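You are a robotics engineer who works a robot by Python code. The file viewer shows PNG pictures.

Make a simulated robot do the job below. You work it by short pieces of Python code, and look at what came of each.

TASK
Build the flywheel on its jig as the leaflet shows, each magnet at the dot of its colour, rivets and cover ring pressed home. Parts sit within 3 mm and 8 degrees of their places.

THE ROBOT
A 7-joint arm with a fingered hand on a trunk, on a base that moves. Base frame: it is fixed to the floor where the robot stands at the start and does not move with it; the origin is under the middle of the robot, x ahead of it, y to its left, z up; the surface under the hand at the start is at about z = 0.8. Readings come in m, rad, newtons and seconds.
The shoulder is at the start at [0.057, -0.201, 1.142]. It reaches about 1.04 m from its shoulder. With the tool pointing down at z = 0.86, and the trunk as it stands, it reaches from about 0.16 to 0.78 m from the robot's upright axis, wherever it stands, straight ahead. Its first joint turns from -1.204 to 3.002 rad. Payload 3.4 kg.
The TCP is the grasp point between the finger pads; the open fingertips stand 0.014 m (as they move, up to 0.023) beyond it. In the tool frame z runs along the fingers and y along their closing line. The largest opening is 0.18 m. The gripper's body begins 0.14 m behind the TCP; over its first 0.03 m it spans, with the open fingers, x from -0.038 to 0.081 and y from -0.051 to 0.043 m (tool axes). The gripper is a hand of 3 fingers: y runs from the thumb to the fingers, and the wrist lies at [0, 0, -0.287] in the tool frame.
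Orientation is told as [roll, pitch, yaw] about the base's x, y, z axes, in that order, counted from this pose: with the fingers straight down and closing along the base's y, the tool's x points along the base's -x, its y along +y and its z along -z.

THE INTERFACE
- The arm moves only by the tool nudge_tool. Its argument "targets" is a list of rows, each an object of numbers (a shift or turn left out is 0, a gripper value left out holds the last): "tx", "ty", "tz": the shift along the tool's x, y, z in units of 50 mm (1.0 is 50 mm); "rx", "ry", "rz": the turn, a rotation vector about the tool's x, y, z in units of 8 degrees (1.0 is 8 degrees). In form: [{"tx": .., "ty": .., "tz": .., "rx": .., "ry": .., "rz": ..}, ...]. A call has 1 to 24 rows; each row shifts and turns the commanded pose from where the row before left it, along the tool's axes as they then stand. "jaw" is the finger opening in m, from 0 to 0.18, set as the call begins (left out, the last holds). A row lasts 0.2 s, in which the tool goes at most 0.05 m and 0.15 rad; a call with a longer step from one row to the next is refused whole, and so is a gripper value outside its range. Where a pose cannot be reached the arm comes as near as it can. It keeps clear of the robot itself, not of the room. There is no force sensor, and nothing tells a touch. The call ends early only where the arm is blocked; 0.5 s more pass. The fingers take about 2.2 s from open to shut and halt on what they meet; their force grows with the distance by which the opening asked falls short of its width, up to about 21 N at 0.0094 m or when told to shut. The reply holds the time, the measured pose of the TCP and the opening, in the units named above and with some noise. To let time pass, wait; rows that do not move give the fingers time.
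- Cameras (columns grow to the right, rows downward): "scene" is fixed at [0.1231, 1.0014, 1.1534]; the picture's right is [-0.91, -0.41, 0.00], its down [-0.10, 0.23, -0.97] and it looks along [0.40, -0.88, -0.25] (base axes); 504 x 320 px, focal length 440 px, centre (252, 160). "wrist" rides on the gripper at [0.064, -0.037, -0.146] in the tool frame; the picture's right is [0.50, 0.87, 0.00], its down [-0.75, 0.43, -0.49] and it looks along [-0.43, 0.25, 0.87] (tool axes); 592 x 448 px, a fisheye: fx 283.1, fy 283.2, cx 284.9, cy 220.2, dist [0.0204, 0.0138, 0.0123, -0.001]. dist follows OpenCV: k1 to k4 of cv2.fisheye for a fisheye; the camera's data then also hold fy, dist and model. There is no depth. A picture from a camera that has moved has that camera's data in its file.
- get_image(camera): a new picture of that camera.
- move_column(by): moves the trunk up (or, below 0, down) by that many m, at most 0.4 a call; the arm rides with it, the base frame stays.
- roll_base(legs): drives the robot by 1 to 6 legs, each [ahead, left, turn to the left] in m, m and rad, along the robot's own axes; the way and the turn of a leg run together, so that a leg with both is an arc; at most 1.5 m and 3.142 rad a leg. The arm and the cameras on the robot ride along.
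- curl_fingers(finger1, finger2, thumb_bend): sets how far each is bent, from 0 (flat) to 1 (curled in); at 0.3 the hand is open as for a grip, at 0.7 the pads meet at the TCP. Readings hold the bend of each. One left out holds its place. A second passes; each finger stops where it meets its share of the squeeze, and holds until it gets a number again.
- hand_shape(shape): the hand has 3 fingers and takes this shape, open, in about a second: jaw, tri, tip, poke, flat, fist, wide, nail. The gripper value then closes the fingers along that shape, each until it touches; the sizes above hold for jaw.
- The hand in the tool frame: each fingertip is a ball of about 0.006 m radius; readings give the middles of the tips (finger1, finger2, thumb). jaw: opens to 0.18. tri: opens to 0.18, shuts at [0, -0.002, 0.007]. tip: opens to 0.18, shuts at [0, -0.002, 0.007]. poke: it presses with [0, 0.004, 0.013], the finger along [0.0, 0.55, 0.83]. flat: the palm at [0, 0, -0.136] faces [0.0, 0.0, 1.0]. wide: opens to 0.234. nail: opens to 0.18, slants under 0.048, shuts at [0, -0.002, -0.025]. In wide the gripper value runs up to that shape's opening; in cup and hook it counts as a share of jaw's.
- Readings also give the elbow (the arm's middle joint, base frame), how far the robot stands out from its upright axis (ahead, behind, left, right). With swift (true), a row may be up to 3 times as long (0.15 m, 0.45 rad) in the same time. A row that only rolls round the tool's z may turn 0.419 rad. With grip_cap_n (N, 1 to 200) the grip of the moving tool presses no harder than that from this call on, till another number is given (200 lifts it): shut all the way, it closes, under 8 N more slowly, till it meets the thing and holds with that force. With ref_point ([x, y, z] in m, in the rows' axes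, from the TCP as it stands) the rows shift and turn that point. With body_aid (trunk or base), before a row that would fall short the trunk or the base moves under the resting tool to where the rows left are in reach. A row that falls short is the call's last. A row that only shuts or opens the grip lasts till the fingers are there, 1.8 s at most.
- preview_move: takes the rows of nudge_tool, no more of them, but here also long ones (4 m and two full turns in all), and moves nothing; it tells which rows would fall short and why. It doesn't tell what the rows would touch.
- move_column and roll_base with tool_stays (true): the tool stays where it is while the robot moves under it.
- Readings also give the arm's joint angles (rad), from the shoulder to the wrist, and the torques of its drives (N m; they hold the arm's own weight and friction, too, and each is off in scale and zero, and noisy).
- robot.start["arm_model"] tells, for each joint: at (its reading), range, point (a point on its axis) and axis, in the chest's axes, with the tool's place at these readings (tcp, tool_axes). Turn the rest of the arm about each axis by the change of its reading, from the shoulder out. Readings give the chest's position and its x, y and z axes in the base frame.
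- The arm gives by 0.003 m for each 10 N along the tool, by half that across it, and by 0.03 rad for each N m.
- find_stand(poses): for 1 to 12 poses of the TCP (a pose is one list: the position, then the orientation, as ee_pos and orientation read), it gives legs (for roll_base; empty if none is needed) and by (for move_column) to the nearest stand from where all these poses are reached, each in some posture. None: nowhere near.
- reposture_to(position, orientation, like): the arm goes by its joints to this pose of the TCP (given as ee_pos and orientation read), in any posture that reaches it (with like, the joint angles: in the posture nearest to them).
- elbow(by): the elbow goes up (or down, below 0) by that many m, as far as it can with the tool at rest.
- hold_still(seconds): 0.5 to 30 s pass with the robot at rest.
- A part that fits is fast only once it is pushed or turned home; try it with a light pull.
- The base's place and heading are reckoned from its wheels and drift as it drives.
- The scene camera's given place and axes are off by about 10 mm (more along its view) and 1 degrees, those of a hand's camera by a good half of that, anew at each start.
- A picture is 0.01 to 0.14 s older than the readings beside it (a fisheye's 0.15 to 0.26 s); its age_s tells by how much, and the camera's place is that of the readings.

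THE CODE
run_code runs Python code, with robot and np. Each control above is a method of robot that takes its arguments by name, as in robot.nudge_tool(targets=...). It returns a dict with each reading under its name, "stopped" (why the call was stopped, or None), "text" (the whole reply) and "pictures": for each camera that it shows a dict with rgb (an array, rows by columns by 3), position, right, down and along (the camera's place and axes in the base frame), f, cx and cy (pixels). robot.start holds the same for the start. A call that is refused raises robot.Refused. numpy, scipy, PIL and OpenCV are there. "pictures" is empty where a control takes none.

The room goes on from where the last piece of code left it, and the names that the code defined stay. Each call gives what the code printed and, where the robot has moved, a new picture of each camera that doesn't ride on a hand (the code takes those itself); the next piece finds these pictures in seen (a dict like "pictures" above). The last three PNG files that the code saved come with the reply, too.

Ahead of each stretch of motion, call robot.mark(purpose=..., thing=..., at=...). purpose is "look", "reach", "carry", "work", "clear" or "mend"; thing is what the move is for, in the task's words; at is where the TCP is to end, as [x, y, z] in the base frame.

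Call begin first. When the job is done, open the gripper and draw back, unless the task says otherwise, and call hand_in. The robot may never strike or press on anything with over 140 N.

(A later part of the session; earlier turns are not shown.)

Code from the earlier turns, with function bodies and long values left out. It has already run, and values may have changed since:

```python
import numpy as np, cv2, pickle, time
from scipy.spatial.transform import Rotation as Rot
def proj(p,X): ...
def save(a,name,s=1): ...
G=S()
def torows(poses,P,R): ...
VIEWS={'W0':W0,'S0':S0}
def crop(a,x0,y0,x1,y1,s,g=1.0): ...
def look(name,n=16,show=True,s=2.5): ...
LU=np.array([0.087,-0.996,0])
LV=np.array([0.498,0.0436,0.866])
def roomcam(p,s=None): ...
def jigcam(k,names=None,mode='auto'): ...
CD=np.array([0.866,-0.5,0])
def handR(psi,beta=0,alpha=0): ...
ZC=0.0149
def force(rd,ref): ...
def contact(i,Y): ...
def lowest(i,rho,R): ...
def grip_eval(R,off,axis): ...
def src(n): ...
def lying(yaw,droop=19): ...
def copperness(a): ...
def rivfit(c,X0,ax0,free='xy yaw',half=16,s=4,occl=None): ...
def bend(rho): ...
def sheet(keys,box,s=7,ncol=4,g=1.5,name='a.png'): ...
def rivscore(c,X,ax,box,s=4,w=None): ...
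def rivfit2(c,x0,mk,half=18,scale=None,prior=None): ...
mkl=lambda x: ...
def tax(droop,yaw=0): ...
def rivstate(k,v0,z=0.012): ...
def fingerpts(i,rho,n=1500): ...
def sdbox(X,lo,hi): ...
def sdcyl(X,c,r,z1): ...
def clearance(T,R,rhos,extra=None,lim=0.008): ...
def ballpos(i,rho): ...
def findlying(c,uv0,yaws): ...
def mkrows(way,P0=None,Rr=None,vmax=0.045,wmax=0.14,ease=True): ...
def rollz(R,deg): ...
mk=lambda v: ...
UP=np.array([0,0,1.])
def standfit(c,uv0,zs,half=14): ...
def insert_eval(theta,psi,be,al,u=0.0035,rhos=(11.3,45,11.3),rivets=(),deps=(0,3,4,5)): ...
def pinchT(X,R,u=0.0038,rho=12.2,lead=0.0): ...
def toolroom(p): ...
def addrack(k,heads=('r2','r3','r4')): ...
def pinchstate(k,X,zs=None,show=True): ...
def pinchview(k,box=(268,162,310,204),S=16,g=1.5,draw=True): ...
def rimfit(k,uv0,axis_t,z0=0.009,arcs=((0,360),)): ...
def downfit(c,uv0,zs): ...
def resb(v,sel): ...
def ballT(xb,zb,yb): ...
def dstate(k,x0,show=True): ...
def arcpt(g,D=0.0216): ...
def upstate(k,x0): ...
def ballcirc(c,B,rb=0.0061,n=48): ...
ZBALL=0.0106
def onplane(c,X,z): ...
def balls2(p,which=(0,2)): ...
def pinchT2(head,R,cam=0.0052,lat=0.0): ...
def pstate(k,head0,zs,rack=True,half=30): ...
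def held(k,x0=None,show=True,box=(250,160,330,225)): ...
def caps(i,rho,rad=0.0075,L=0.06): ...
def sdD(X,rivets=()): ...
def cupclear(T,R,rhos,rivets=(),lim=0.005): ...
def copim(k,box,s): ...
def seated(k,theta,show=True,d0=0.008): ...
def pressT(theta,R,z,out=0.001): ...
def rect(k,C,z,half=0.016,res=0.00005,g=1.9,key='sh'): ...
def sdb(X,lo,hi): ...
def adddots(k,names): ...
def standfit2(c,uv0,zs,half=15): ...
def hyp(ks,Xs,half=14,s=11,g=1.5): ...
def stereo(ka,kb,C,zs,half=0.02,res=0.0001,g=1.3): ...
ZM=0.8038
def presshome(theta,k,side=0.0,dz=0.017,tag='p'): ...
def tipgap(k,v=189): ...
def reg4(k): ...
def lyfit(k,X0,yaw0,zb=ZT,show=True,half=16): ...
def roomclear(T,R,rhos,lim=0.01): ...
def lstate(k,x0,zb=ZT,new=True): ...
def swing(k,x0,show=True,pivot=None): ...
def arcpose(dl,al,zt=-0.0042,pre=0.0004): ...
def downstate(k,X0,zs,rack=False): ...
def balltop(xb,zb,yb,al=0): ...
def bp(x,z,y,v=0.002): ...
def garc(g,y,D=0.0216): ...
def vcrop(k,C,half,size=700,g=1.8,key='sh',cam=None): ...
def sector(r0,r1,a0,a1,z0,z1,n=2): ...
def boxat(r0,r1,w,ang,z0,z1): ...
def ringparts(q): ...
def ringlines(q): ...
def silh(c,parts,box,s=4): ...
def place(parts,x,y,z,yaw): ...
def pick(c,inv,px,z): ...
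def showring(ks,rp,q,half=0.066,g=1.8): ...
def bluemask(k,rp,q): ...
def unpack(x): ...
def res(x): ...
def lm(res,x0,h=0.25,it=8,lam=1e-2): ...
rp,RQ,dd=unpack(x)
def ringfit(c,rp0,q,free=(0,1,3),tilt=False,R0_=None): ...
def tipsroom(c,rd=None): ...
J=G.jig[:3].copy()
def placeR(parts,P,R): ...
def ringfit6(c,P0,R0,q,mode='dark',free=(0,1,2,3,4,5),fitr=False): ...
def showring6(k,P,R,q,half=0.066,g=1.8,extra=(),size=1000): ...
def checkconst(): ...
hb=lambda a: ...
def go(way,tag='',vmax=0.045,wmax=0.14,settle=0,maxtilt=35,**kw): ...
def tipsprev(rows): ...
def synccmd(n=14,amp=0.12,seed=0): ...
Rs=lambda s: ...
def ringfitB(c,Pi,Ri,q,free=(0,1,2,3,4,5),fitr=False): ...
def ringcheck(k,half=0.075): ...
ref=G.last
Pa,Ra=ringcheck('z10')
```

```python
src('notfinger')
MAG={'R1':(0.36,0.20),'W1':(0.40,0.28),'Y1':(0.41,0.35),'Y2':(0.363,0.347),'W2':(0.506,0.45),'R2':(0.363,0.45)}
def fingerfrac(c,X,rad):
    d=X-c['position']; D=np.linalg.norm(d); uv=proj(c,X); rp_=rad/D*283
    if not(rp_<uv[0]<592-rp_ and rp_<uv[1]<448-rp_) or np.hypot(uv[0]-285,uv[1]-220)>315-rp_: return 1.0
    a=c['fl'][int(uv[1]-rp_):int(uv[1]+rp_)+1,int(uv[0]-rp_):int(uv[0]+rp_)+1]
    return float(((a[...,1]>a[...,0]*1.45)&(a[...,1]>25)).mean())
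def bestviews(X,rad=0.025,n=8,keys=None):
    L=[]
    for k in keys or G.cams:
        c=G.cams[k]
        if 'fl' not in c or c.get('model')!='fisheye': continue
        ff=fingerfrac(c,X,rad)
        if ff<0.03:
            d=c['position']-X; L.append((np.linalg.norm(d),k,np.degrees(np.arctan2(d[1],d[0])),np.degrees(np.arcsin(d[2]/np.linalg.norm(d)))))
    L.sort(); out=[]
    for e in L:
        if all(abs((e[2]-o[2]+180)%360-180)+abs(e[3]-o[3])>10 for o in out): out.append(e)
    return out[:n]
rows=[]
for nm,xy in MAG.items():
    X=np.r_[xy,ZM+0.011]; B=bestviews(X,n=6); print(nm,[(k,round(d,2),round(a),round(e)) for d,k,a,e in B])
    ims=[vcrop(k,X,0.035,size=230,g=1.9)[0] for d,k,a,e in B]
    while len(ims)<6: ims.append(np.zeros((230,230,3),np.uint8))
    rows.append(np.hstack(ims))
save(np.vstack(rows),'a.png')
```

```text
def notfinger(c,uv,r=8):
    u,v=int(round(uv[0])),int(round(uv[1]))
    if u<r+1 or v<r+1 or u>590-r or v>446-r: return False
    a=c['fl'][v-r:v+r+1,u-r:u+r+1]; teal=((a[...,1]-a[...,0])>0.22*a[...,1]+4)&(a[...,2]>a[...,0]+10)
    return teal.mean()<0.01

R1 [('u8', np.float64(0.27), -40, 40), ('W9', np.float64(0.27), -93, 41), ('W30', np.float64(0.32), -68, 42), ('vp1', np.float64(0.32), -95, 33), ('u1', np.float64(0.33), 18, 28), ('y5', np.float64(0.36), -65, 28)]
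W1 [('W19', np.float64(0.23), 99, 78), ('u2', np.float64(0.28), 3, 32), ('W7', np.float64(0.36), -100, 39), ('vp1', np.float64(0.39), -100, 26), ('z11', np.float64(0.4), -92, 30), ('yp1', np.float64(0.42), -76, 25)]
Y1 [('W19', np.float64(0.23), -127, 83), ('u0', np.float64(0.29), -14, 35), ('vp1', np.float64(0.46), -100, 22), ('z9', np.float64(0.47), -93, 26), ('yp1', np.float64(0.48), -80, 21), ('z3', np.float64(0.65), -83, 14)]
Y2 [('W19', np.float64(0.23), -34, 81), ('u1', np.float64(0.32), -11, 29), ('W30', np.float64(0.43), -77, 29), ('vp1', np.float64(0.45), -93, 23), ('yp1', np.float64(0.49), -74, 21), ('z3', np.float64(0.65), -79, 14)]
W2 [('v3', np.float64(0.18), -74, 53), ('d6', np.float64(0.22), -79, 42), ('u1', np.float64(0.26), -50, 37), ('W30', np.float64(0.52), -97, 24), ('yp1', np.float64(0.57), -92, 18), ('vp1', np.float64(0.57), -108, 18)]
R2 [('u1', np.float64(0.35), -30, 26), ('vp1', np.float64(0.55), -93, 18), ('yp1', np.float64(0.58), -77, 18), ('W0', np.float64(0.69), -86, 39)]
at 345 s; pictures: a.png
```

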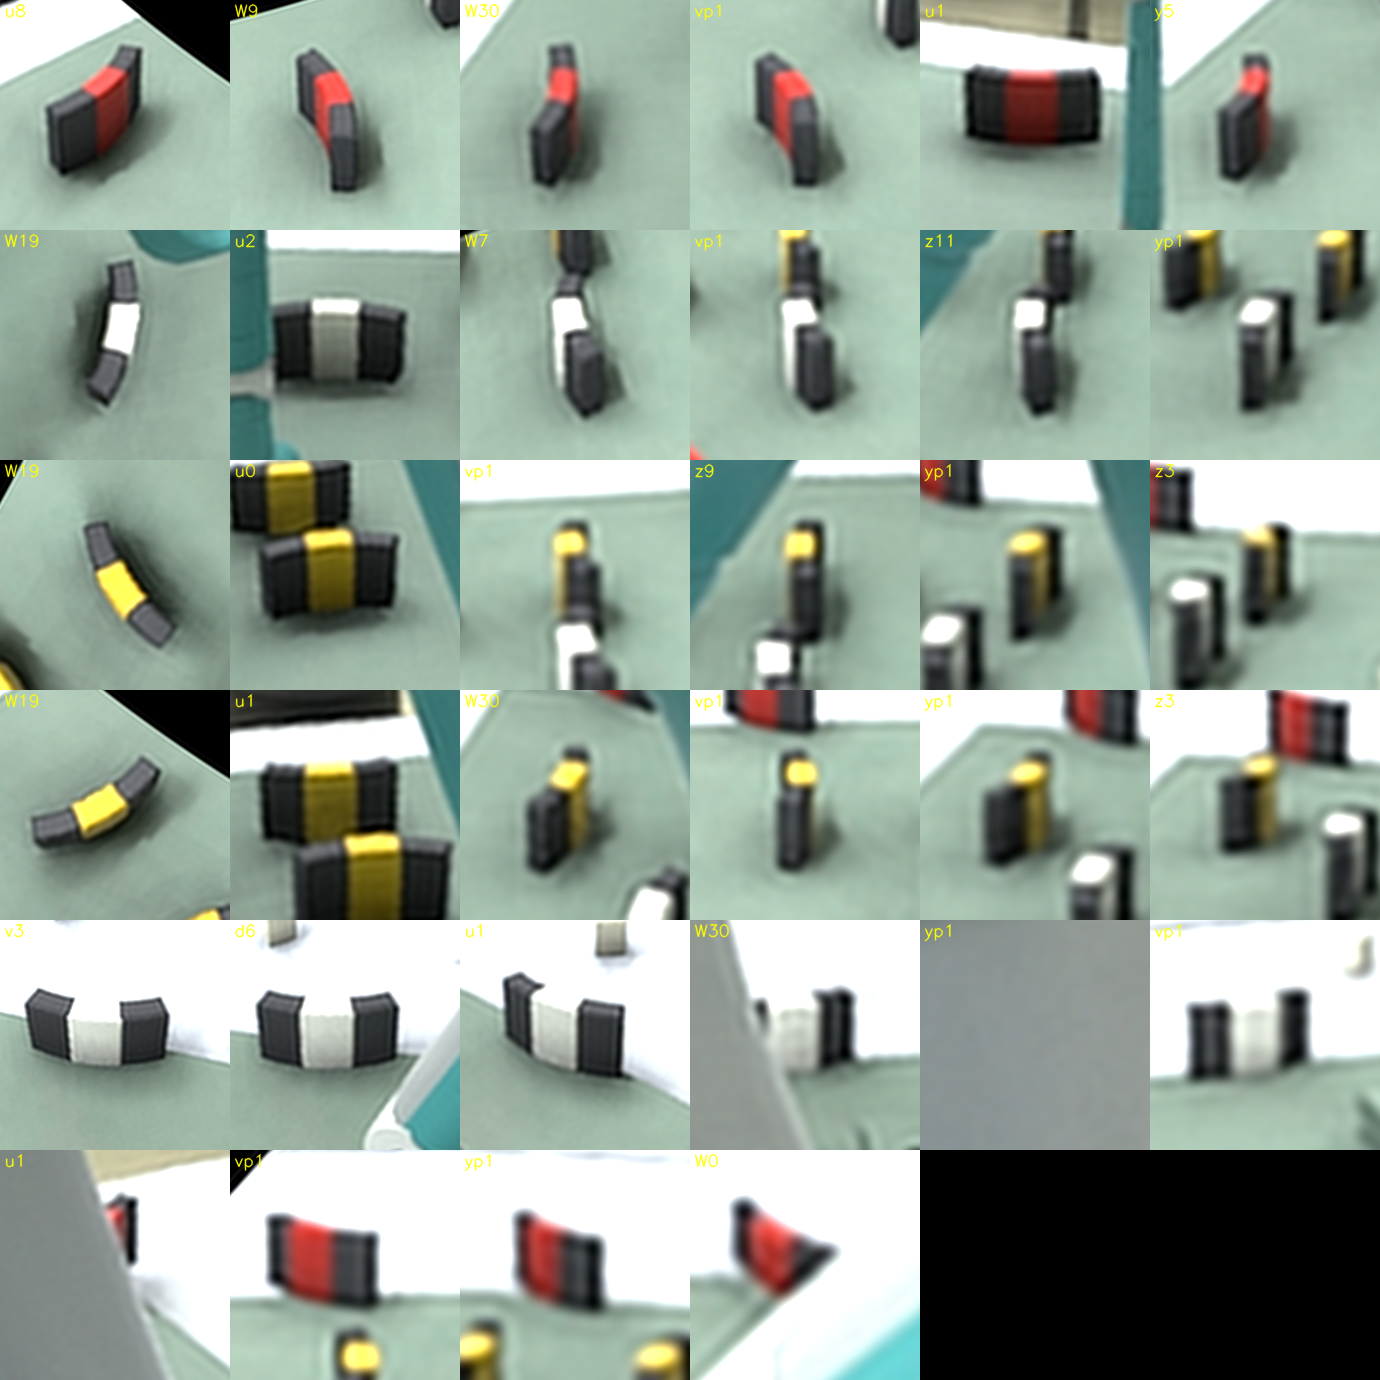

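```python
def magfaces(q,n=6):
    """origin: middle of the thickness at the bottom, x outward; mm -> m"""
    Rm,t,h,H=q['Rm'],q['t'],np.radians(q['h']),q['H']; A=np.linspace(-h,h,n+1); F=[]
    pt=lambda r,a,z:np.array([r*np.cos(a)-Rm,r*np.sin(a),z])*1e-3; ri,ro=Rm-t/2,Rm+t/2
    for i in range(n):
        a0,a1=A[i],A[i+1]; s=i*3//n; am=(a0+a1)/2; u=np.array([np.cos(am),np.sin(am),0])
        F+=[(np.array([pt(ri,a0,H),pt(ro,a0,H),pt(ro,a1,H),pt(ri,a1,H)]),UP,0+(s==1)),(np.array([pt(ro,a0,0),pt(ro,a1,0),pt(ro,a1,H),pt(ro,a0,H)]),u,2+s),(np.array([pt(ri,a0,0),pt(ri,a1,0),pt(ri,a1,H),pt(ri,a0,H)]),-u,5+s)]
    for a,sg in((-h,-1),(h,1)): F.append((np.array([pt(ri,a,0),pt(ro,a,0),pt(ro,a,H),pt(ri,a,H)]),sg*np.array([-np.sin(a),np.cos(a),0]),8))
    return F
def boxfaces(a,b,h):
    a,b,h=a*5e-4,b*5e-4,h*1e-3; V=lambda *L:np.array(L,float)
    return [(V([-a,-b,h],[a,-b,h],[a,b,h],[-a,b,h]),UP,0),(V([a,-b,0],[a,b,0],[a,b,h],[a,-b,h]),np.array([1.,0,0]),1),(V([-a,-b,0],[-a,b,0],[-a,b,h],[-a,-b,h]),np.array([-1.,0,0]),2),(V([-a,b,0],[a,b,0],[a,b,h],[-a,b,h]),np.array([0,1.,0]),3),(V([-a,-b,0],[a,-b,0],[a,-b,h],[-a,-b,h]),np.array([0,-1.,0]),4),(V([-a,-b,0],[a,-b,0],[a,b,0],[-a,b,0]),-UP,5)]
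def cover(c,F,Pw,Rw,box,s=4,sig=0.65):
    V=np.array([f[0] for f in F])@Rw.T+Pw; N=np.array([f[1] for f in F])@Rw.T; cen=V.mean(1); vis=((c['position']-cen)*N).sum(1)>0
    uv=((proj(c,V)-box[:2]+.5)*s-.5); lab=np.zeros(((box[3]-box[1])*s,(box[2]-box[0])*s),np.uint8); ng=max(f[2] for f in F)+1
    for i in np.argsort(-np.linalg.norm(cen-c['position'],axis=1)):
        if vis[i]:
            u=uv[i]; m=u.mean(0); cv2.fillConvexPoly(lab,np.round(u*16).astype(np.int32),int(F[i][2])+1,cv2.LINE_8,4)
    out=[]
    for g in range(ng):
        m=(lab==g+1)
        out.append(cv2.resize(cv2.GaussianBlur(m.astype(np.float32),(0,0),sig*s),(box[2]-box[0],box[3]-box[1]),interpolation=cv2.INTER_AREA) if m.any() else np.zeros((box[3]-box[1],box[2]-box[0]),np.float32))
    return np.array(out)
def tealmask(a): return (a[...,1]>a[...,0]*1.4)&(a[...,1]>a[...,2]*0.9)&(a[...,1]>18)
class Fitview:
    def __init__(s,c,F,Pw,Rw,pad=7,mask=None):
        s.c=c; uv=proj(c,np.vstack([f[0] for f in F])@Rw.T+Pw); s.box=np.r_[np.maximum(np.floor(uv.min(0))-pad,0),np.minimum(np.ceil(uv.max(0))+pad,[592,448])].astype(int); b=s.box
        s.a=np.sqrt(c['fl'][b[1]:b[3],b[0]:b[2]].astype(np.float32)+4); w=1-cv2.dilate(tealmask(c['fl'][b[1]:b[3],b[0]:b[2]]).astype(np.uint8),np.ones((4,4),np.uint8))
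        if mask is not None: w=w*mask(b)
        m0=cover(c,F,Pw,Rw,b).sum(0); out=((cv2.dilate((m0>0.1).astype(np.uint8),np.ones((4,4),np.uint8))==0)&(w>0)).astype(np.float32)
        g=lambda sg:(cv2.GaussianBlur(s.a*out[...,None],(0,0),sg),cv2.GaussianBlur(out,(0,0),sg)[...,None]); n1,d1=g(1.5); n2,d2=g(6); s.B=(n1+0.01*n2)/(d1+0.01*d2+1e-12)
        s.w=(w*(cv2.dilate((m0>0.1).astype(np.uint8),np.ones((7,7),np.uint8))>0))>0
    def res(s,F,Pw,Rw):
        C=cover(s.c,F,Pw,Rw,s.box); m=C.sum(0); Y=(s.a-s.B*(1-m)[...,None])[s.w]; A=C[:,s.w].T
        col=np.linalg.solve(A.T@A+1e-3*np.eye(A.shape[1]),A.T@Y); r=(Y-A@col).ravel(); return r/np.sqrt(1+np.abs(r))
Rz_=lambda a:Rot.from_euler('z',a,degrees=True).as_matrix()
def objfit(cs,mkF,q,Pw,Rw,free=(0,1,5),shape=(),rounds=2,shift=False,ctr=np.zeros(3),mask=None,quiet=False,rs=2.0):
    q=dict(q)
    for rd_ in range(rounds):
        FV=[Fitview(c,mkF(q),Pw,Rw,mask=(None if mask is None else (lambda b,c=c:mask(c,b)))) for c in cs]; nf=len(free); ns=len(shape)
        def mk(x):
            v=np.zeros(6); v[list(free)]=x[:nf]; qq=dict(q)
            for i,k in enumerate(shape): qq[k]+=x[nf+i]
            Rn=Rot.from_rotvec(np.radians(v[3:]*rs)).as_matrix()@Rw
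            return qq,Pw+v[:3]*1e-3+Rw@ctr-Rn@ctr,Rn
        def res(x):
            qq,Pn,Rn=mk(x); F=mkF(qq); out=[]
            for i,fv in enumerate(FV):
                d=np.zeros(3)
                if shift: d=(fv.c['right']*x[nf+ns+2*i]+fv.c['down']*x[nf+ns+2*i+1])*1e-3
                out.append(fv.res(F,Pn+d,Rn))
            if shift: out.append(x[nf+ns:]*2.0)
            return np.concatenate(out)
        x,fv=lm(res,np.zeros(nf+ns+(2*len(cs) if shift else 0)),h=0.3,it=6); q,Pw,Rw=mk(x)
    if not quiet: print('  pos',np.round(Pw,4),'rpy',Rot.from_matrix(Rw).as_euler('xyz',degrees=True).round(1),{k:round(q[k],1) for k in shape},'fit',round(fv/sum(f.w.sum() for f in FV),3),np.round(x[nf+ns:],1) if shift else '')
    return q,Pw,Rw
def showobj(k,F,Pw,Rw,half=0.03,size=300,g=1.9,extra=(),cam=None,C=None):
    c=cam or G.cams[k]; V=np.array([f[0] for f in F])@Rw.T+Pw; im,f,inv=vcrop(k,V.reshape(-1,3).mean(0) if C is None else C,half,size=size,g=g,cam=cam)
    for v,ff in zip(V,F):
        if (c['position']-v.mean(0))@(Rw@ff[1])>0: cv2.polylines(im,[np.round(f(v)*16).astype(np.int32)],True,(255,0,255),1,cv2.LINE_AA,4)
    for L in extra: cv2.polylines(im,[np.round(f(L)*16).astype(np.int32)],False,(255,255,0),1,cv2.LINE_AA,4)
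    return im
MQ=dict(Rm=50.8,t=7.5,h=23.0,H=21.0)
import time; t0=time.time()
ks=['u8','W9','W30','vp1','u1']
q1,Pm,Rm_=objfit([G.cams[k] for k in ks],magfaces,MQ,np.r_[0.361,0.20,ZM],Rz_(15),rounds=2)
q1,Pm,Rm_=objfit([G.cams[k] for k in ks],magfaces,MQ,Pm,Rm_,shape=('t','h','H'),rounds=1,shift=True)
print(time.time()-t0)
save(np.hstack([showobj(k,magfaces(q1),Pm,Rm_,size=280) for k in ks]),'a.png')
```

```text
pos [0.3581 0.1986 0.8038] rpy [ 0.   0.  17.8] {} fit 0.609 
  pos [0.3571 0.1978 0.8038] rpy [ 0.   0.  15.6] {'t': np.float64(7.5), 'h': np.float64(22.4), 'H': np.float64(22.8)} fit 0.371 [ 0.1 -0.5 -0.2  0.5 -0.2  0.2 -0.3  0.2 -0.4 -0.5]
4.4003870487213135
at 345 s; pictures: a.png
```

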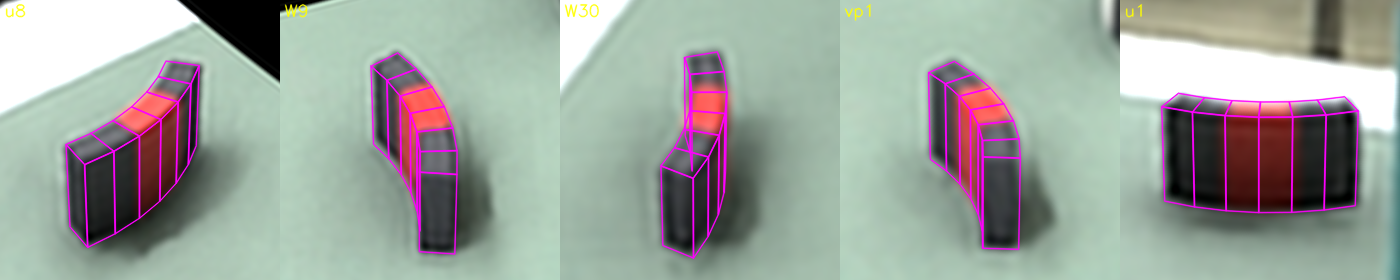

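```python
MQ=dict(Rm=50.8,t=7.4,h=22.5,H=22.2)
MP={'R1':(Pm,Rm_)}
init={'W1':((0.398,0.28),180,['W19','u2']),'Y1':((0.41,0.35),170,['W19','u0']),'Y2':((0.363,0.347),-5,['W19','W30']),'W2':((0.506,0.45),-80,['v3','d6','u1']),'R2':((0.363,0.45),-115,['vp1','yp1'])}
rows=[]
for nm,(xy,a,ks) in init.items():
    print(nm); cs=[G.cams[k] for k in ks]
    q1,Pm,Rm_=objfit(cs,magfaces,MQ,np.r_[xy,ZM],Rz_(a),rounds=3)
    q1,Pm,Rm_=objfit(cs,magfaces,MQ,Pm,Rm_,shape=('t','h','H') if nm=='W2' else (),rounds=1,shift=True); MP[nm]=(Pm,Rm_)
    rows+=[showobj(k,magfaces(q1),Pm,Rm_,size=320) for k in ks]
rows.append(np.zeros_like(rows[0]))
save(np.vstack([np.hstack(rows[i:i+4]) for i in range(0,12,4)]),'a.png')
```

```text
W1
  pos [0.3983 0.277  0.8038] rpy [  0.    0.  178.9] {} fit 0.481 
  pos [0.399  0.2778 0.8038] rpy [  0.    0.  178.7] {} fit 0.45 [-0.8  0.6  0.4  0.9]
Y1
  pos [0.408  0.3454 0.8038] rpy [  0.    0.  174.3] {} fit 0.489 
  pos [0.4092 0.3454 0.8038] rpy [  0.    0.  174.9] {} fit 0.399 [-1.  -0.  -0.3  1.6]
Y2
  pos [0.3622 0.3419 0.8038] rpy [ 0.   0.  -4.6] {} fit 0.271 
  pos [0.3617 0.342  0.8038] rpy [ 0.   0.  -4.5] {} fit 0.251 [ 0.4  0.5 -0.7  0.6]
W2
  pos [0.5008 0.4488 0.8038] rpy [  0.    0.  -79.5] {} fit 0.49 
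  pos [0.5001 0.4489 0.8038] rpy [  0.    0.  -79.8] {'t': np.float64(7.2), 'h': np.float64(22.9), 'H': np.float64(22.2)} fit 0.422 [-0.6  0.3 -0.6  0.5 -0.4 -0.5]
R2
  pos [0.365  0.4519 0.8038] rpy [  0.    0.  -89.3] {} fit 0.933 
  pos [0.365  0.4519 0.8038] rpy [  0.    0.  -89.3] {} fit 0.879 [-0.  0. -0. -0.]
at 345 s; pictures: a.png
```

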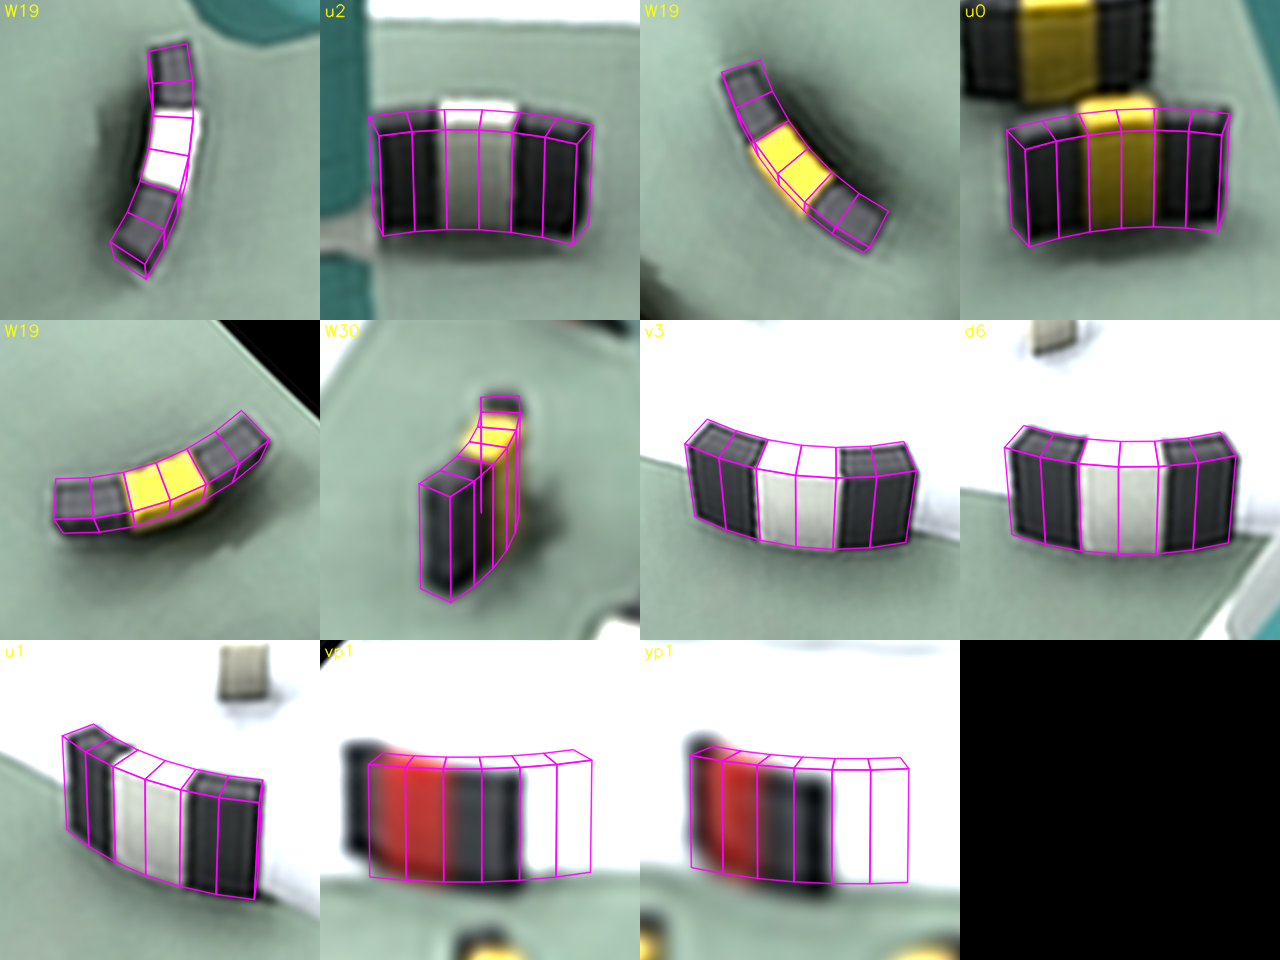

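```python
ks=['vp1','yp1']; cs=[G.cams[k] for k in ks]
q1,Pm,Rm_=objfit(cs,magfaces,MQ,np.r_[0.355,0.452,ZM],Rz_(-130),rounds=3); MP['R2']=(Pm,Rm_)
save(np.hstack([showobj(k,magfaces(q1),Pm,Rm_,size=320) for k in ks]),'a.png')
# leaflet, flattened, from the nearest views
Xc=G.pts['L4']
def leafflat(k,X,hu,hv,res=0.0002):
    c=G.cams[k]; jj,ii=np.meshgrid(np.arange(-hu,hu,res),np.arange(-hv,hv,res)); Y=X+jj[...,None]*LU-ii[...,None]*LV; uv=proj(c,Y).astype(np.float32)
    return (cv2.remap(c['sh'].astype(np.float32),uv[...,0],uv[...,1],cv2.INTER_LANCZOS4)*1.3).clip(0,255).astype(np.uint8)
for nm in('L4','L5','L6','L7'):
    print(nm,[(k,round(float(d),2),round(a),round(e)) for d,k,a,e in bestviews(G.pts[nm],0.04,5)])
```

```text
pos [0.3549 0.4519 0.8038] rpy [   0.    0. -132.] {} fit 0.225 
L4 [('W1', 0.27, -174, 41), ('z9', 0.41, -162, 14), ('W25', 0.42, 179, 13), ('W0', 0.5, -160, 39)]
L5 [('y0', 0.37, 145, 6), ('v7', 0.44, -177, 9), ('s9', 0.44, 162, 9), ('W2', 0.48, -169, 22), ('W0', 0.49, -175, 41)]
L6 [('y0', 0.27, 165, 22), ('W1', 0.3, -157, 55), ('s5', 0.39, -178, 23), ('W9', 0.41, -165, 20), ('v7', 0.44, -156, 18)]
L7 [('z3', 0.32, -145, 24), ('W1', 0.34, 142, 50), ('d10', 0.36, 128, 20), ('W24', 0.41, 118, 27), ('v7', 0.42, 176, 20)]
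at 345 s; pictures: a.png
```

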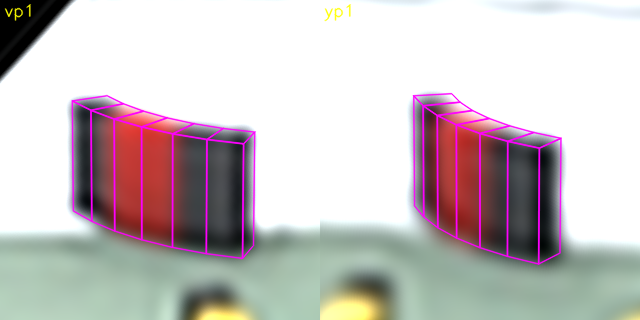

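```python
im=leafflat('W1',G.pts['L4']-LV*0.0+LU*0.05,0.215,0.15,0.0003); save(im,'a.png')
im=leafflat('y0',G.pts['L6']+LV*0.045+LU*0.02,0.13,0.11,0.0002); save(im,'b.png')
```

```text
at 345 s; pictures: a.png, b.png
```

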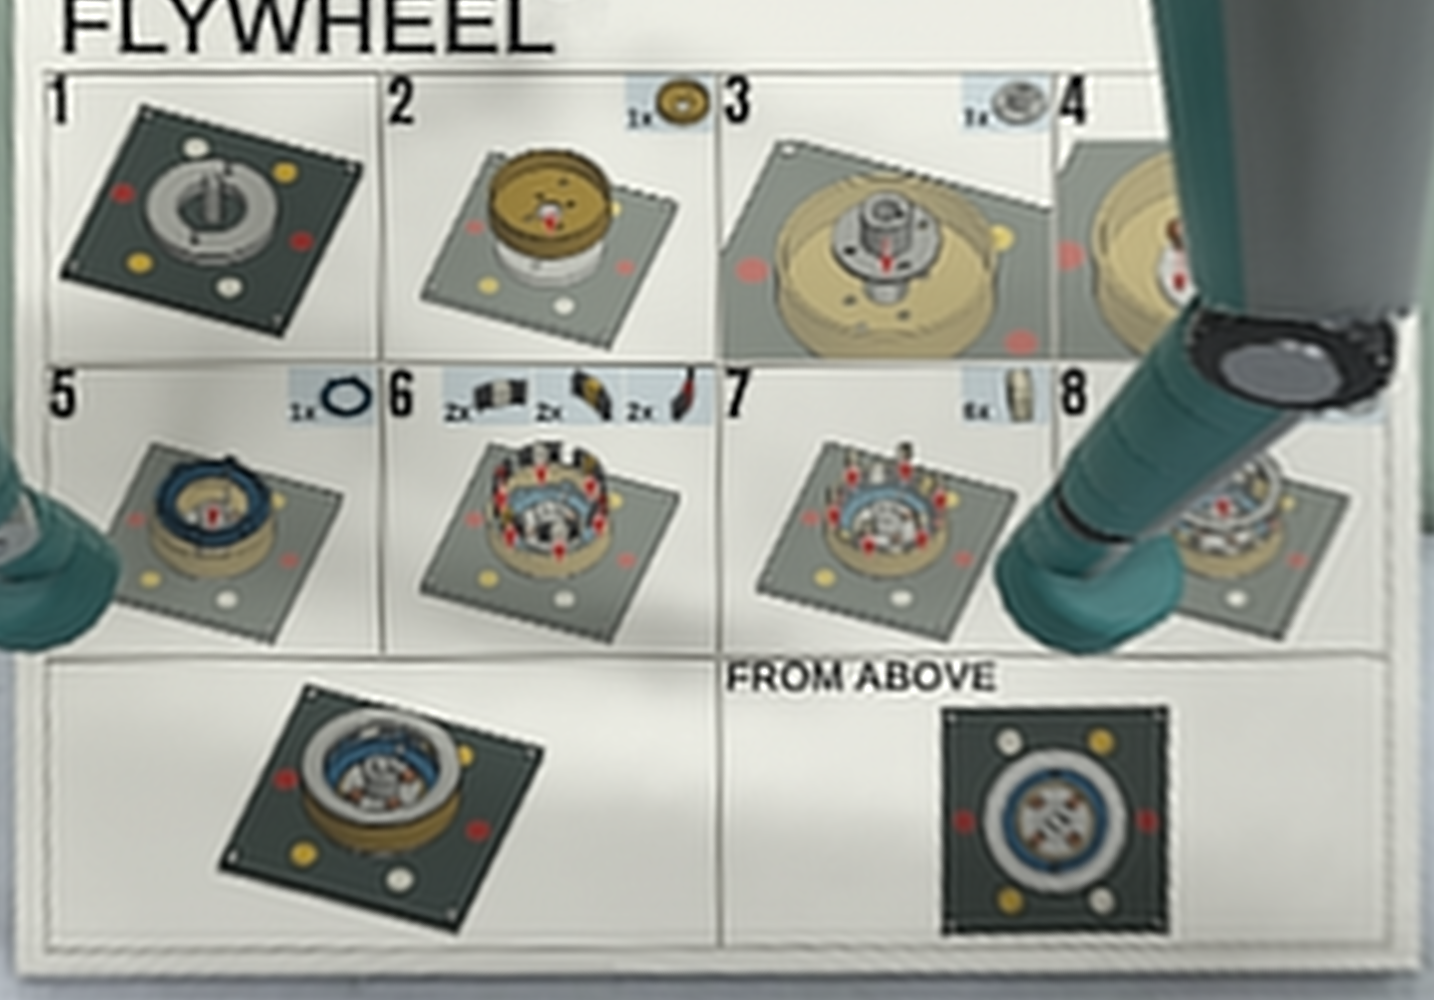

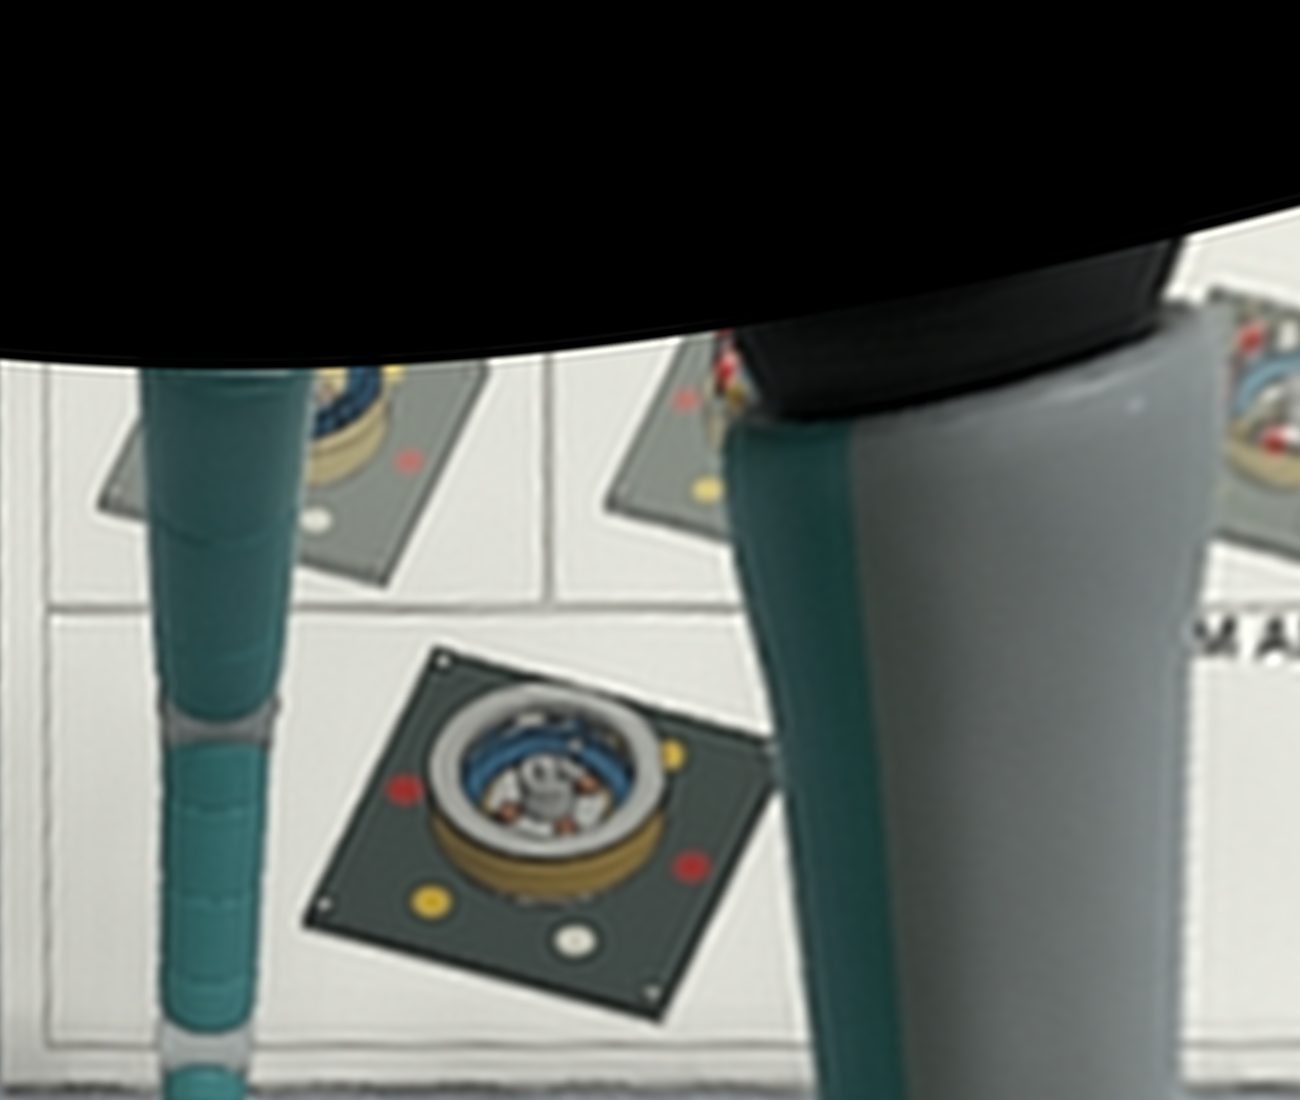

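```python
CFG={'B':150,'D':-90,'F':30}
def yawof(R): return np.degrees(np.arctan2(R[1,0],R[0,0]))
def magT(Pm,Rm,cfg,depth=0.0038,psi=None):
    R=handR(yawof(Rm)+CFG[cfg]); C=Pm+Rm[:,0]*0.0026+[0,0,MQ['H']*1e-3-depth]
    return C-R@(-CD*0.0015+[0,0,ZBALL]),R
def chk(way,**kw):
    poses=mkrows(way,**kw); 
    if len(poses)>24: poses=poses[1::2]+[poses[-1]]
    t=robot.preview_move(targets=torows(poses,G.P,G.R))['text']
    if 'every row is in reach' not in t: print(t); return False
    return True
def matcam(k):
    """room camera of a view near the mat: known points where there are some, else the arm's own reading"""
    p=VIEWS[k]
    try: addrack(k,())
    except Exception as e: print('rack',e)
    try: return jigcam(k)
    except Exception as e:
        c=roomcam(p); c['tool']=toolroom(p); G.cams[k]=c; print(k,'no known points; tool-cmd',np.round((c['tool'][0]-p['cmd'][0])*1e3,1)); return c
G.sd[3]=G.sd[2]+[-0.0003,-0.0008,0]
Tg,Rg=magT(*MP['Y1'],'D'); offm=np.array([-0.003,0.003,-0.0005])
Th=Tg-offm+[0,0,0.018]
way=[(G.P+[0,0,0.018],None,0.012),(np.array([0.42,0.09,0.89]),handR(45),0.04),(Th+[0,-0.03,0.02],handR(82),0.045),(Th,Rg,0.02)]
print(Tg,chk(way))
robot.mark(purpose='reach',thing='yellow magnet',at=(Tg-offm).tolist())
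go(way[:1],'up'); 
r=go(way[1:],'reach',settle=4,jaw=0.028,grip_cap_n=8)
p=look('m0',n=16,show=True,s=2.2); c=matcam('m0')
```

```text
[0.40724036 0.34428169 0.8328    ] True
up t=346.0 pos=[ 0.4267 -0.0072  0.8846] err_mm=[-0.8  0.3  0. ] rpy=[ 0.1 -0.1 30.3] rerr=[ 0.4   0.23 -0.19] w=0.0979 stop=None
   q [1.114, 1.265, -0.801, 2.061, 1.515, -1.834, -1.375] tips [[0.0477, 0.0286, 0.0061], [-0.0471, 0.027, 0.007], [-0.0002, -0.0561, 0.0071]] bend [0.48, 0.48, 0.48]
reach t=348.8 pos=[0.4115 0.3416 0.8546] err_mm=[1.3 0.3 3.3] rpy=[ 0.1 -0.1 85. ] rerr=[0.12 0.1  0.09] w=0.0277 stop=None
   q [1.482, 0.642, -1.335, 2.197, 1.491, -1.756, -1.527] tips [[0.0182, 0.0104, 0.0064], [-0.0172, 0.0094, 0.0075], [-0.0003, -0.0207, 0.0079]] bend [0.64, 0.64, 0.64]
m0 cam-tool [0.4113 0.3417 0.8533] minus cmd [1.08 0.42 1.97] [ 0.15 -0.02  0.19]
m0 [('rk0', np.float32(3.12), [-0.6, -1.3]), ('rk1', np.float32(3.21), [-0.6, -1.6]), ('rk2', np.float32(3.19), [-0.4, -1.9])]
m0 ['rk0', 'rk1', 'rk2'] d [-0.5  1.1 -0.6] [0.01 0.01 0.  ] res 0.03 tool-cmd [-2.   3.6  1.3]
at 349 s; pictures: scene, m0.png
```

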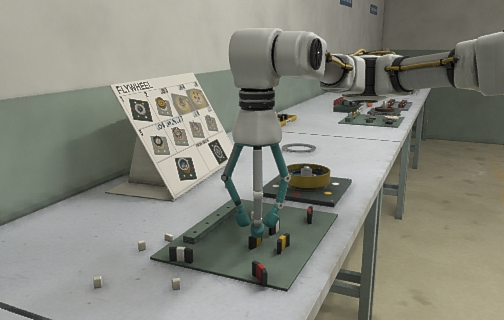

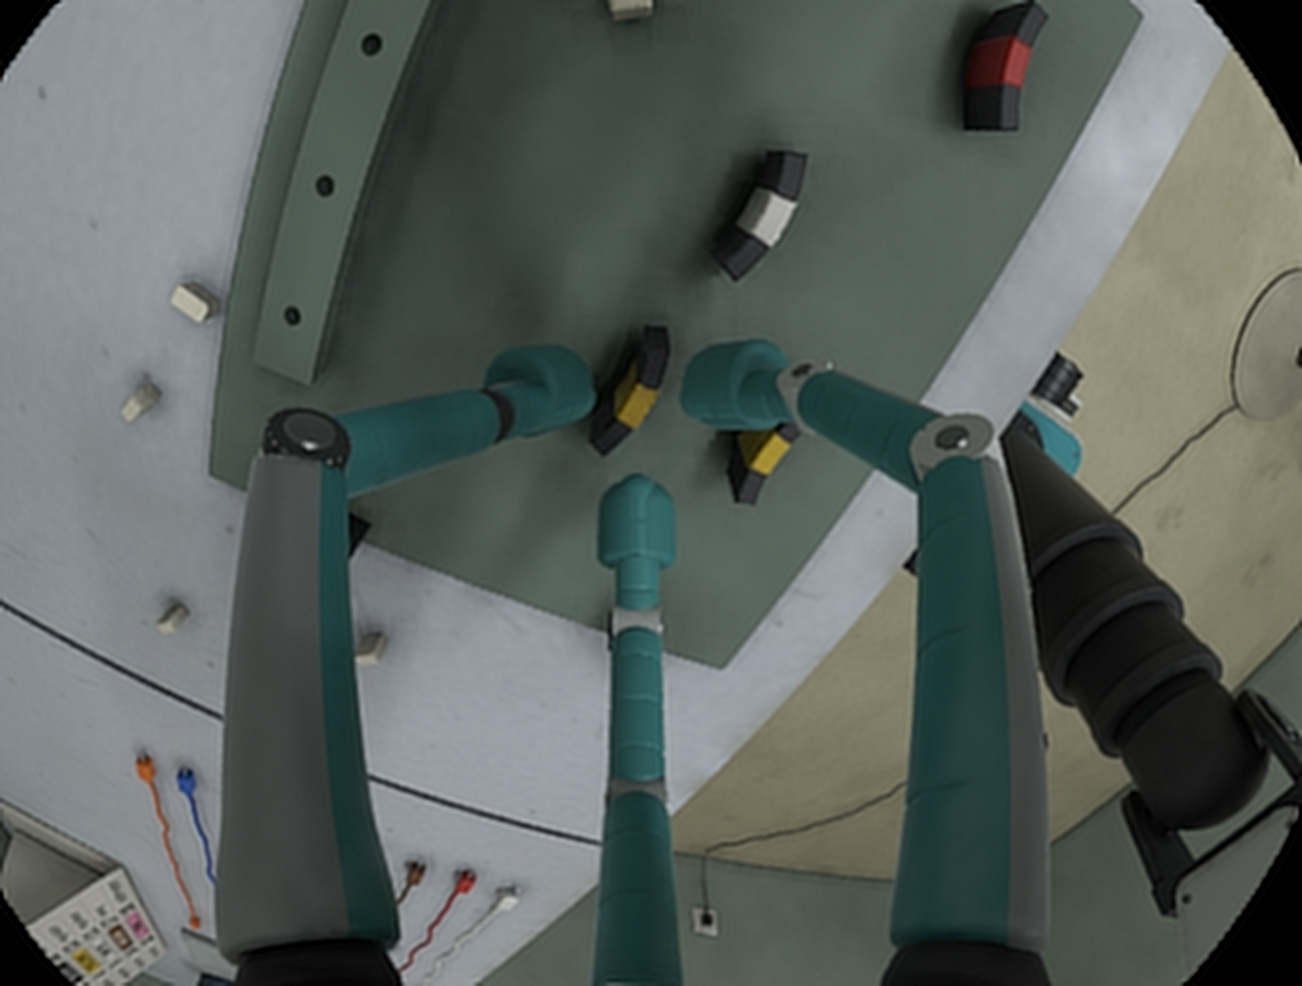

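```python
c=G.cams['m0']; ims=[]
for nm in('Y1','W1','R1'):
    q1,Pm,Rm_=objfit([c],magfaces,MQ,*MP[nm],rounds=2); 
    q2,_,_=objfit([c],magfaces,MQ,Pm,Rm_,shape=('t','h'),rounds=1)
    print(nm,'moved',np.round((Pm-MP[nm][0])*1e3,1)); MP[nm]=(Pm,Rm_)
    ims.append(showobj('m0',magfaces(q1),Pm,Rm_,size=450,g=2.5,extra=[ballcirc(c,t) for t in tipsroom(c)],half=0.035))
save(np.hstack(ims),'a.png')
Tg,Rg=magT(*MP['Y1'],'D'); P_,R_=c['tool']; print(np.round((Tg-P_)*1e3,1),np.degrees(Rot.from_matrix(Rg@R_.T).as_rotvec()).round(2))
```

```text
pos [0.4079 0.3454 0.8038] rpy [  0.    0.  175.3] {} fit 0.222 
  pos [0.4078 0.3454 0.8038] rpy [  0.    0.  175.2] {'t': np.float64(6.9), 'h': np.float64(22.9)} fit 0.195 
Y1 moved [-1.3 -0.   0. ]
  pos [0.3979 0.277  0.8038] rpy [  0.    0.  179.7] {} fit 0.351 
  pos [0.3978 0.277  0.8038] rpy [  0.    0.  179.1] {'t': np.float64(7.3), 'h': np.float64(23.2)} fit 0.29 
W1 moved [-1.1 -0.8  0. ]
  pos [0.3565 0.1971 0.8038] rpy [ 0.   0.  14.6] {} fit 0.341 
  pos [0.3568 0.1969 0.8038] rpy [ 0.   0.  13.8] {'t': np.float64(6.7), 'h': np.float64(23.1)} fit 0.304 
R1 moved [-0.6 -0.8  0. ]
[ -2.3  -0.6 -19.8] [-0.16  0.01  0.14]
at 349 s; pictures: a.png
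```

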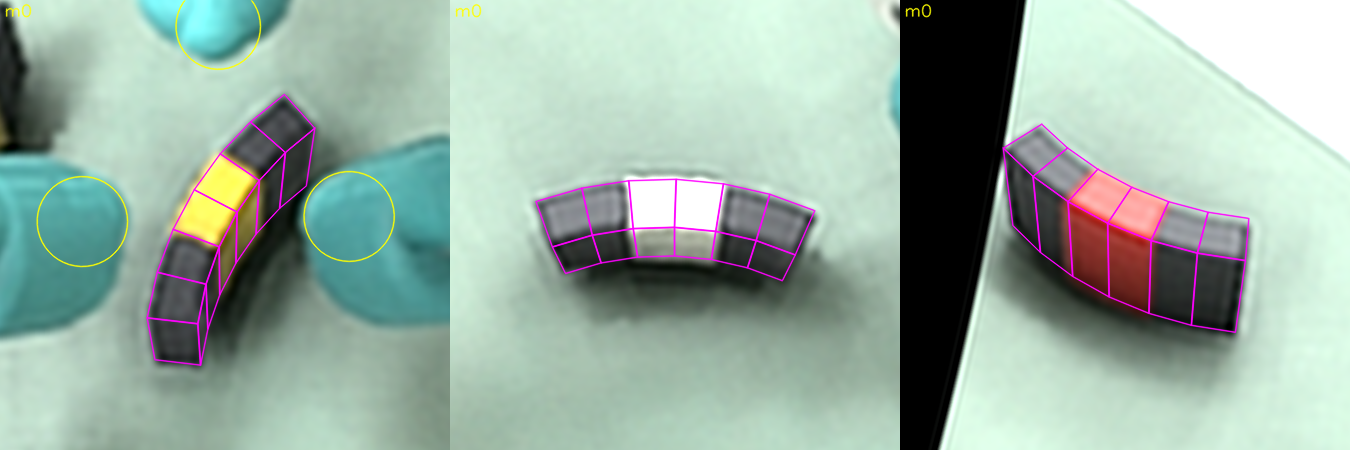

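```python
MQ.update(t=7.0,h=23.0)
def maggaps(c,Pm,Rm):
    O=Pm-Rm[:,0]*MQ['Rm']*1e-3; out=[]
    for t in tipsroom(c):
        v=Rm.T@(t-O)*1e3; r=np.hypot(v[0],v[1]); out.append((round(abs(r-MQ['Rm'])-MQ['t']/2-6.1,1),round(np.degrees(np.arctan2(v[1],v[0])),1),round(MQ['H']-v[2],1)))
    print('  tips (gap, angle, depth)',[tuple(map(float,o)) for o in out])
def maglook(k,nm,cfg,free=(0,1,5)):
    p=look(k,n=16,show=False); c=matcam(k); q1,Pm,Rm=objfit([c],magfaces,MQ,*MP[nm],rounds=2,free=free); MP[nm]=(Pm,Rm)
    Tg,Rg=magT(Pm,Rm,cfg); P_,R_=c['tool']; print('  to go',np.round((Tg-P_)*1e3,1),np.degrees(Rot.from_matrix(Rg@R_.T).as_rotvec()).round(2)); maggaps(c,Pm,Rm)
    save(np.hstack([showobj(k,magfaces(MQ),Pm,Rm,size=600,g=2.5,extra=[ballcirc(c,t) for t in tipsroom(c)],half=0.035),vcrop(k,Pm+[0,0,0.011],0.035,size=600,g=2.5)[0]]),'a.png')
    return Tg-P_,Rg@R_.T
r=go([(G.P+(Tg-P_)+[0,0,0.0005],Rg@R_.T@G.R,0.008)],'down',settle=3)
dP,dR=maglook('m1','Y1','D')
```

```text
down t=350.1 pos=[0.408  0.3425 0.8347] err_mm=[0.1 1.8 2.7] rpy=[ 0.1 -0.1 85. ] rerr=[ 0.28  0.04 -0.05] w=0.0277 stop=None
   q [1.45, 0.648, -1.358, 2.204, 1.447, -1.737, -1.531] tips [[0.0182, 0.0104, 0.0064], [-0.0172, 0.0094, 0.0075], [-0.0003, -0.0207, 0.0079]] bend [0.64, 0.64, 0.64]
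m1 cam-tool [0.4076 0.3413 0.8352] minus cmd [-0.31  0.64  3.24] [ 0.32  0.01 -0.12]
m1 [('rk0', np.float32(3.11), [0.7, -0.3]), ('rk1', np.float32(3.21), [1.0, -0.7]), ('rk2', np.float32(3.21), [1.5, -1.3])]
m1 ['rk0', 'rk1', 'rk2'] d [ 1.1  0.8 -1. ] [-0.01  0.01  0.05] res 0.07 tool-cmd [-1.8  3.6  2.3]
  pos [0.4077 0.346  0.8038] rpy [  0.   0. 175.] {} fit 0.246 
  to go [-0.3  0.6 -1.4] [-0.15 -0.03 -0.04]
  tips (gap, angle, depth) [(5.7, 16.5, 2.4), (4.2, -14.9, 2.3), (8.9, 0.4, 2.4)]
at 350 s; pictures: scene, a.png
```

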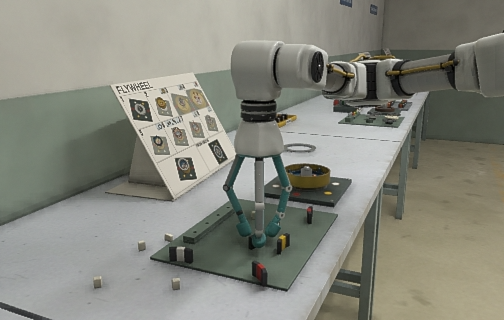

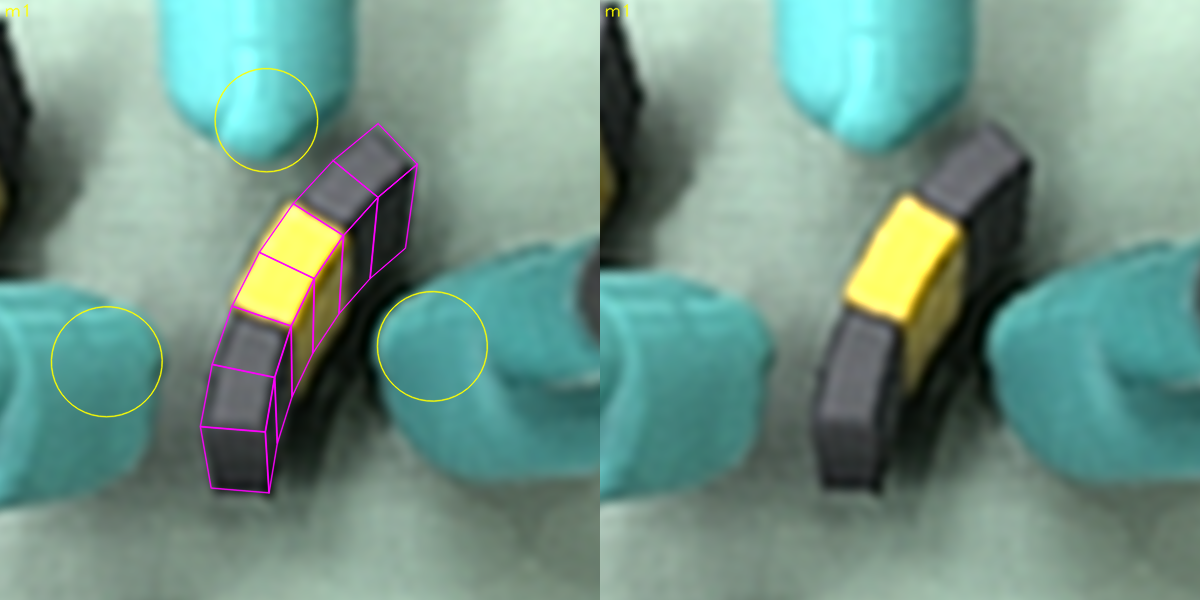

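```python
r=go([(G.P+dP+[0,0,-0.0002],None)],'trim',settle=1)
r=go([(G.P,None)],'close',settle=5,jaw=0.005,grip_cap_n=4)
dP,dR=maglook('m2','Y1','D',free=(0,1,3,4,5))
```

```text
trim t=350.7 pos=[0.4077 0.3416 0.8337] err_mm=[0.1 0.3 3.4] rpy=[ 0.1 -0.1 85. ] rerr=[ 0.28  0.1  -0.05] w=0.0277 stop=None
   q [1.447, 0.648, -1.361, 2.204, 1.443, -1.733, -1.529] tips [[0.0182, 0.0104, 0.0064], [-0.0172, 0.0094, 0.0075], [-0.0003, -0.0207, 0.0079]] bend [0.64, 0.64, 0.64]
close t=352.8 pos=[0.4077 0.3417 0.8337] err_mm=[0.1 0.4 3.4] rpy=[ 0.1 -0.1 85. ] rerr=[ 0.28  0.1  -0.05] w=0.0089 stop=None
   q [1.447, 0.648, -1.361, 2.204, 1.443, -1.733, -1.529] tips [[0.0078, 0.006, 0.0059], [-0.0073, 0.0059, 0.0056], [-0.0001, -0.0099, 0.0064]] bend [0.69, 0.69, 0.68]
m2 cam-tool [0.4088 0.3423 0.8318] minus cmd [1.19 1.   1.43] [ 0.3  -0.03  0.08]
m2 [('rk0', np.float32(3.09), [-1.3, -0.8]), ('rk1', np.float32(3.23), [-1.6, -0.7]), ('rk2', np.float32(3.2), [-1.9, -0.8])]
m2 ['rk0', 'rk1', 'rk2'] d [-1.2  0.2  0. ] [ 0.05  0.   -0.06] res 0.08 tool-cmd [-2.6  3.3  1.5]
  pos [0.4061 0.3463 0.8038] rpy [ 4.000e-01 -1.000e-01  1.744e+02] {} fit 0.155 
  to go [-0.8  0.6  1. ] [-0.19  0.02 -0.73]
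  tips (gap, angle, depth) [(-1.3, 8.2, 4.9), (-1.5, -6.5, 4.8), (-1.5, 0.5, 4.8)]
at 353 s; pictures: scene, a.png
```

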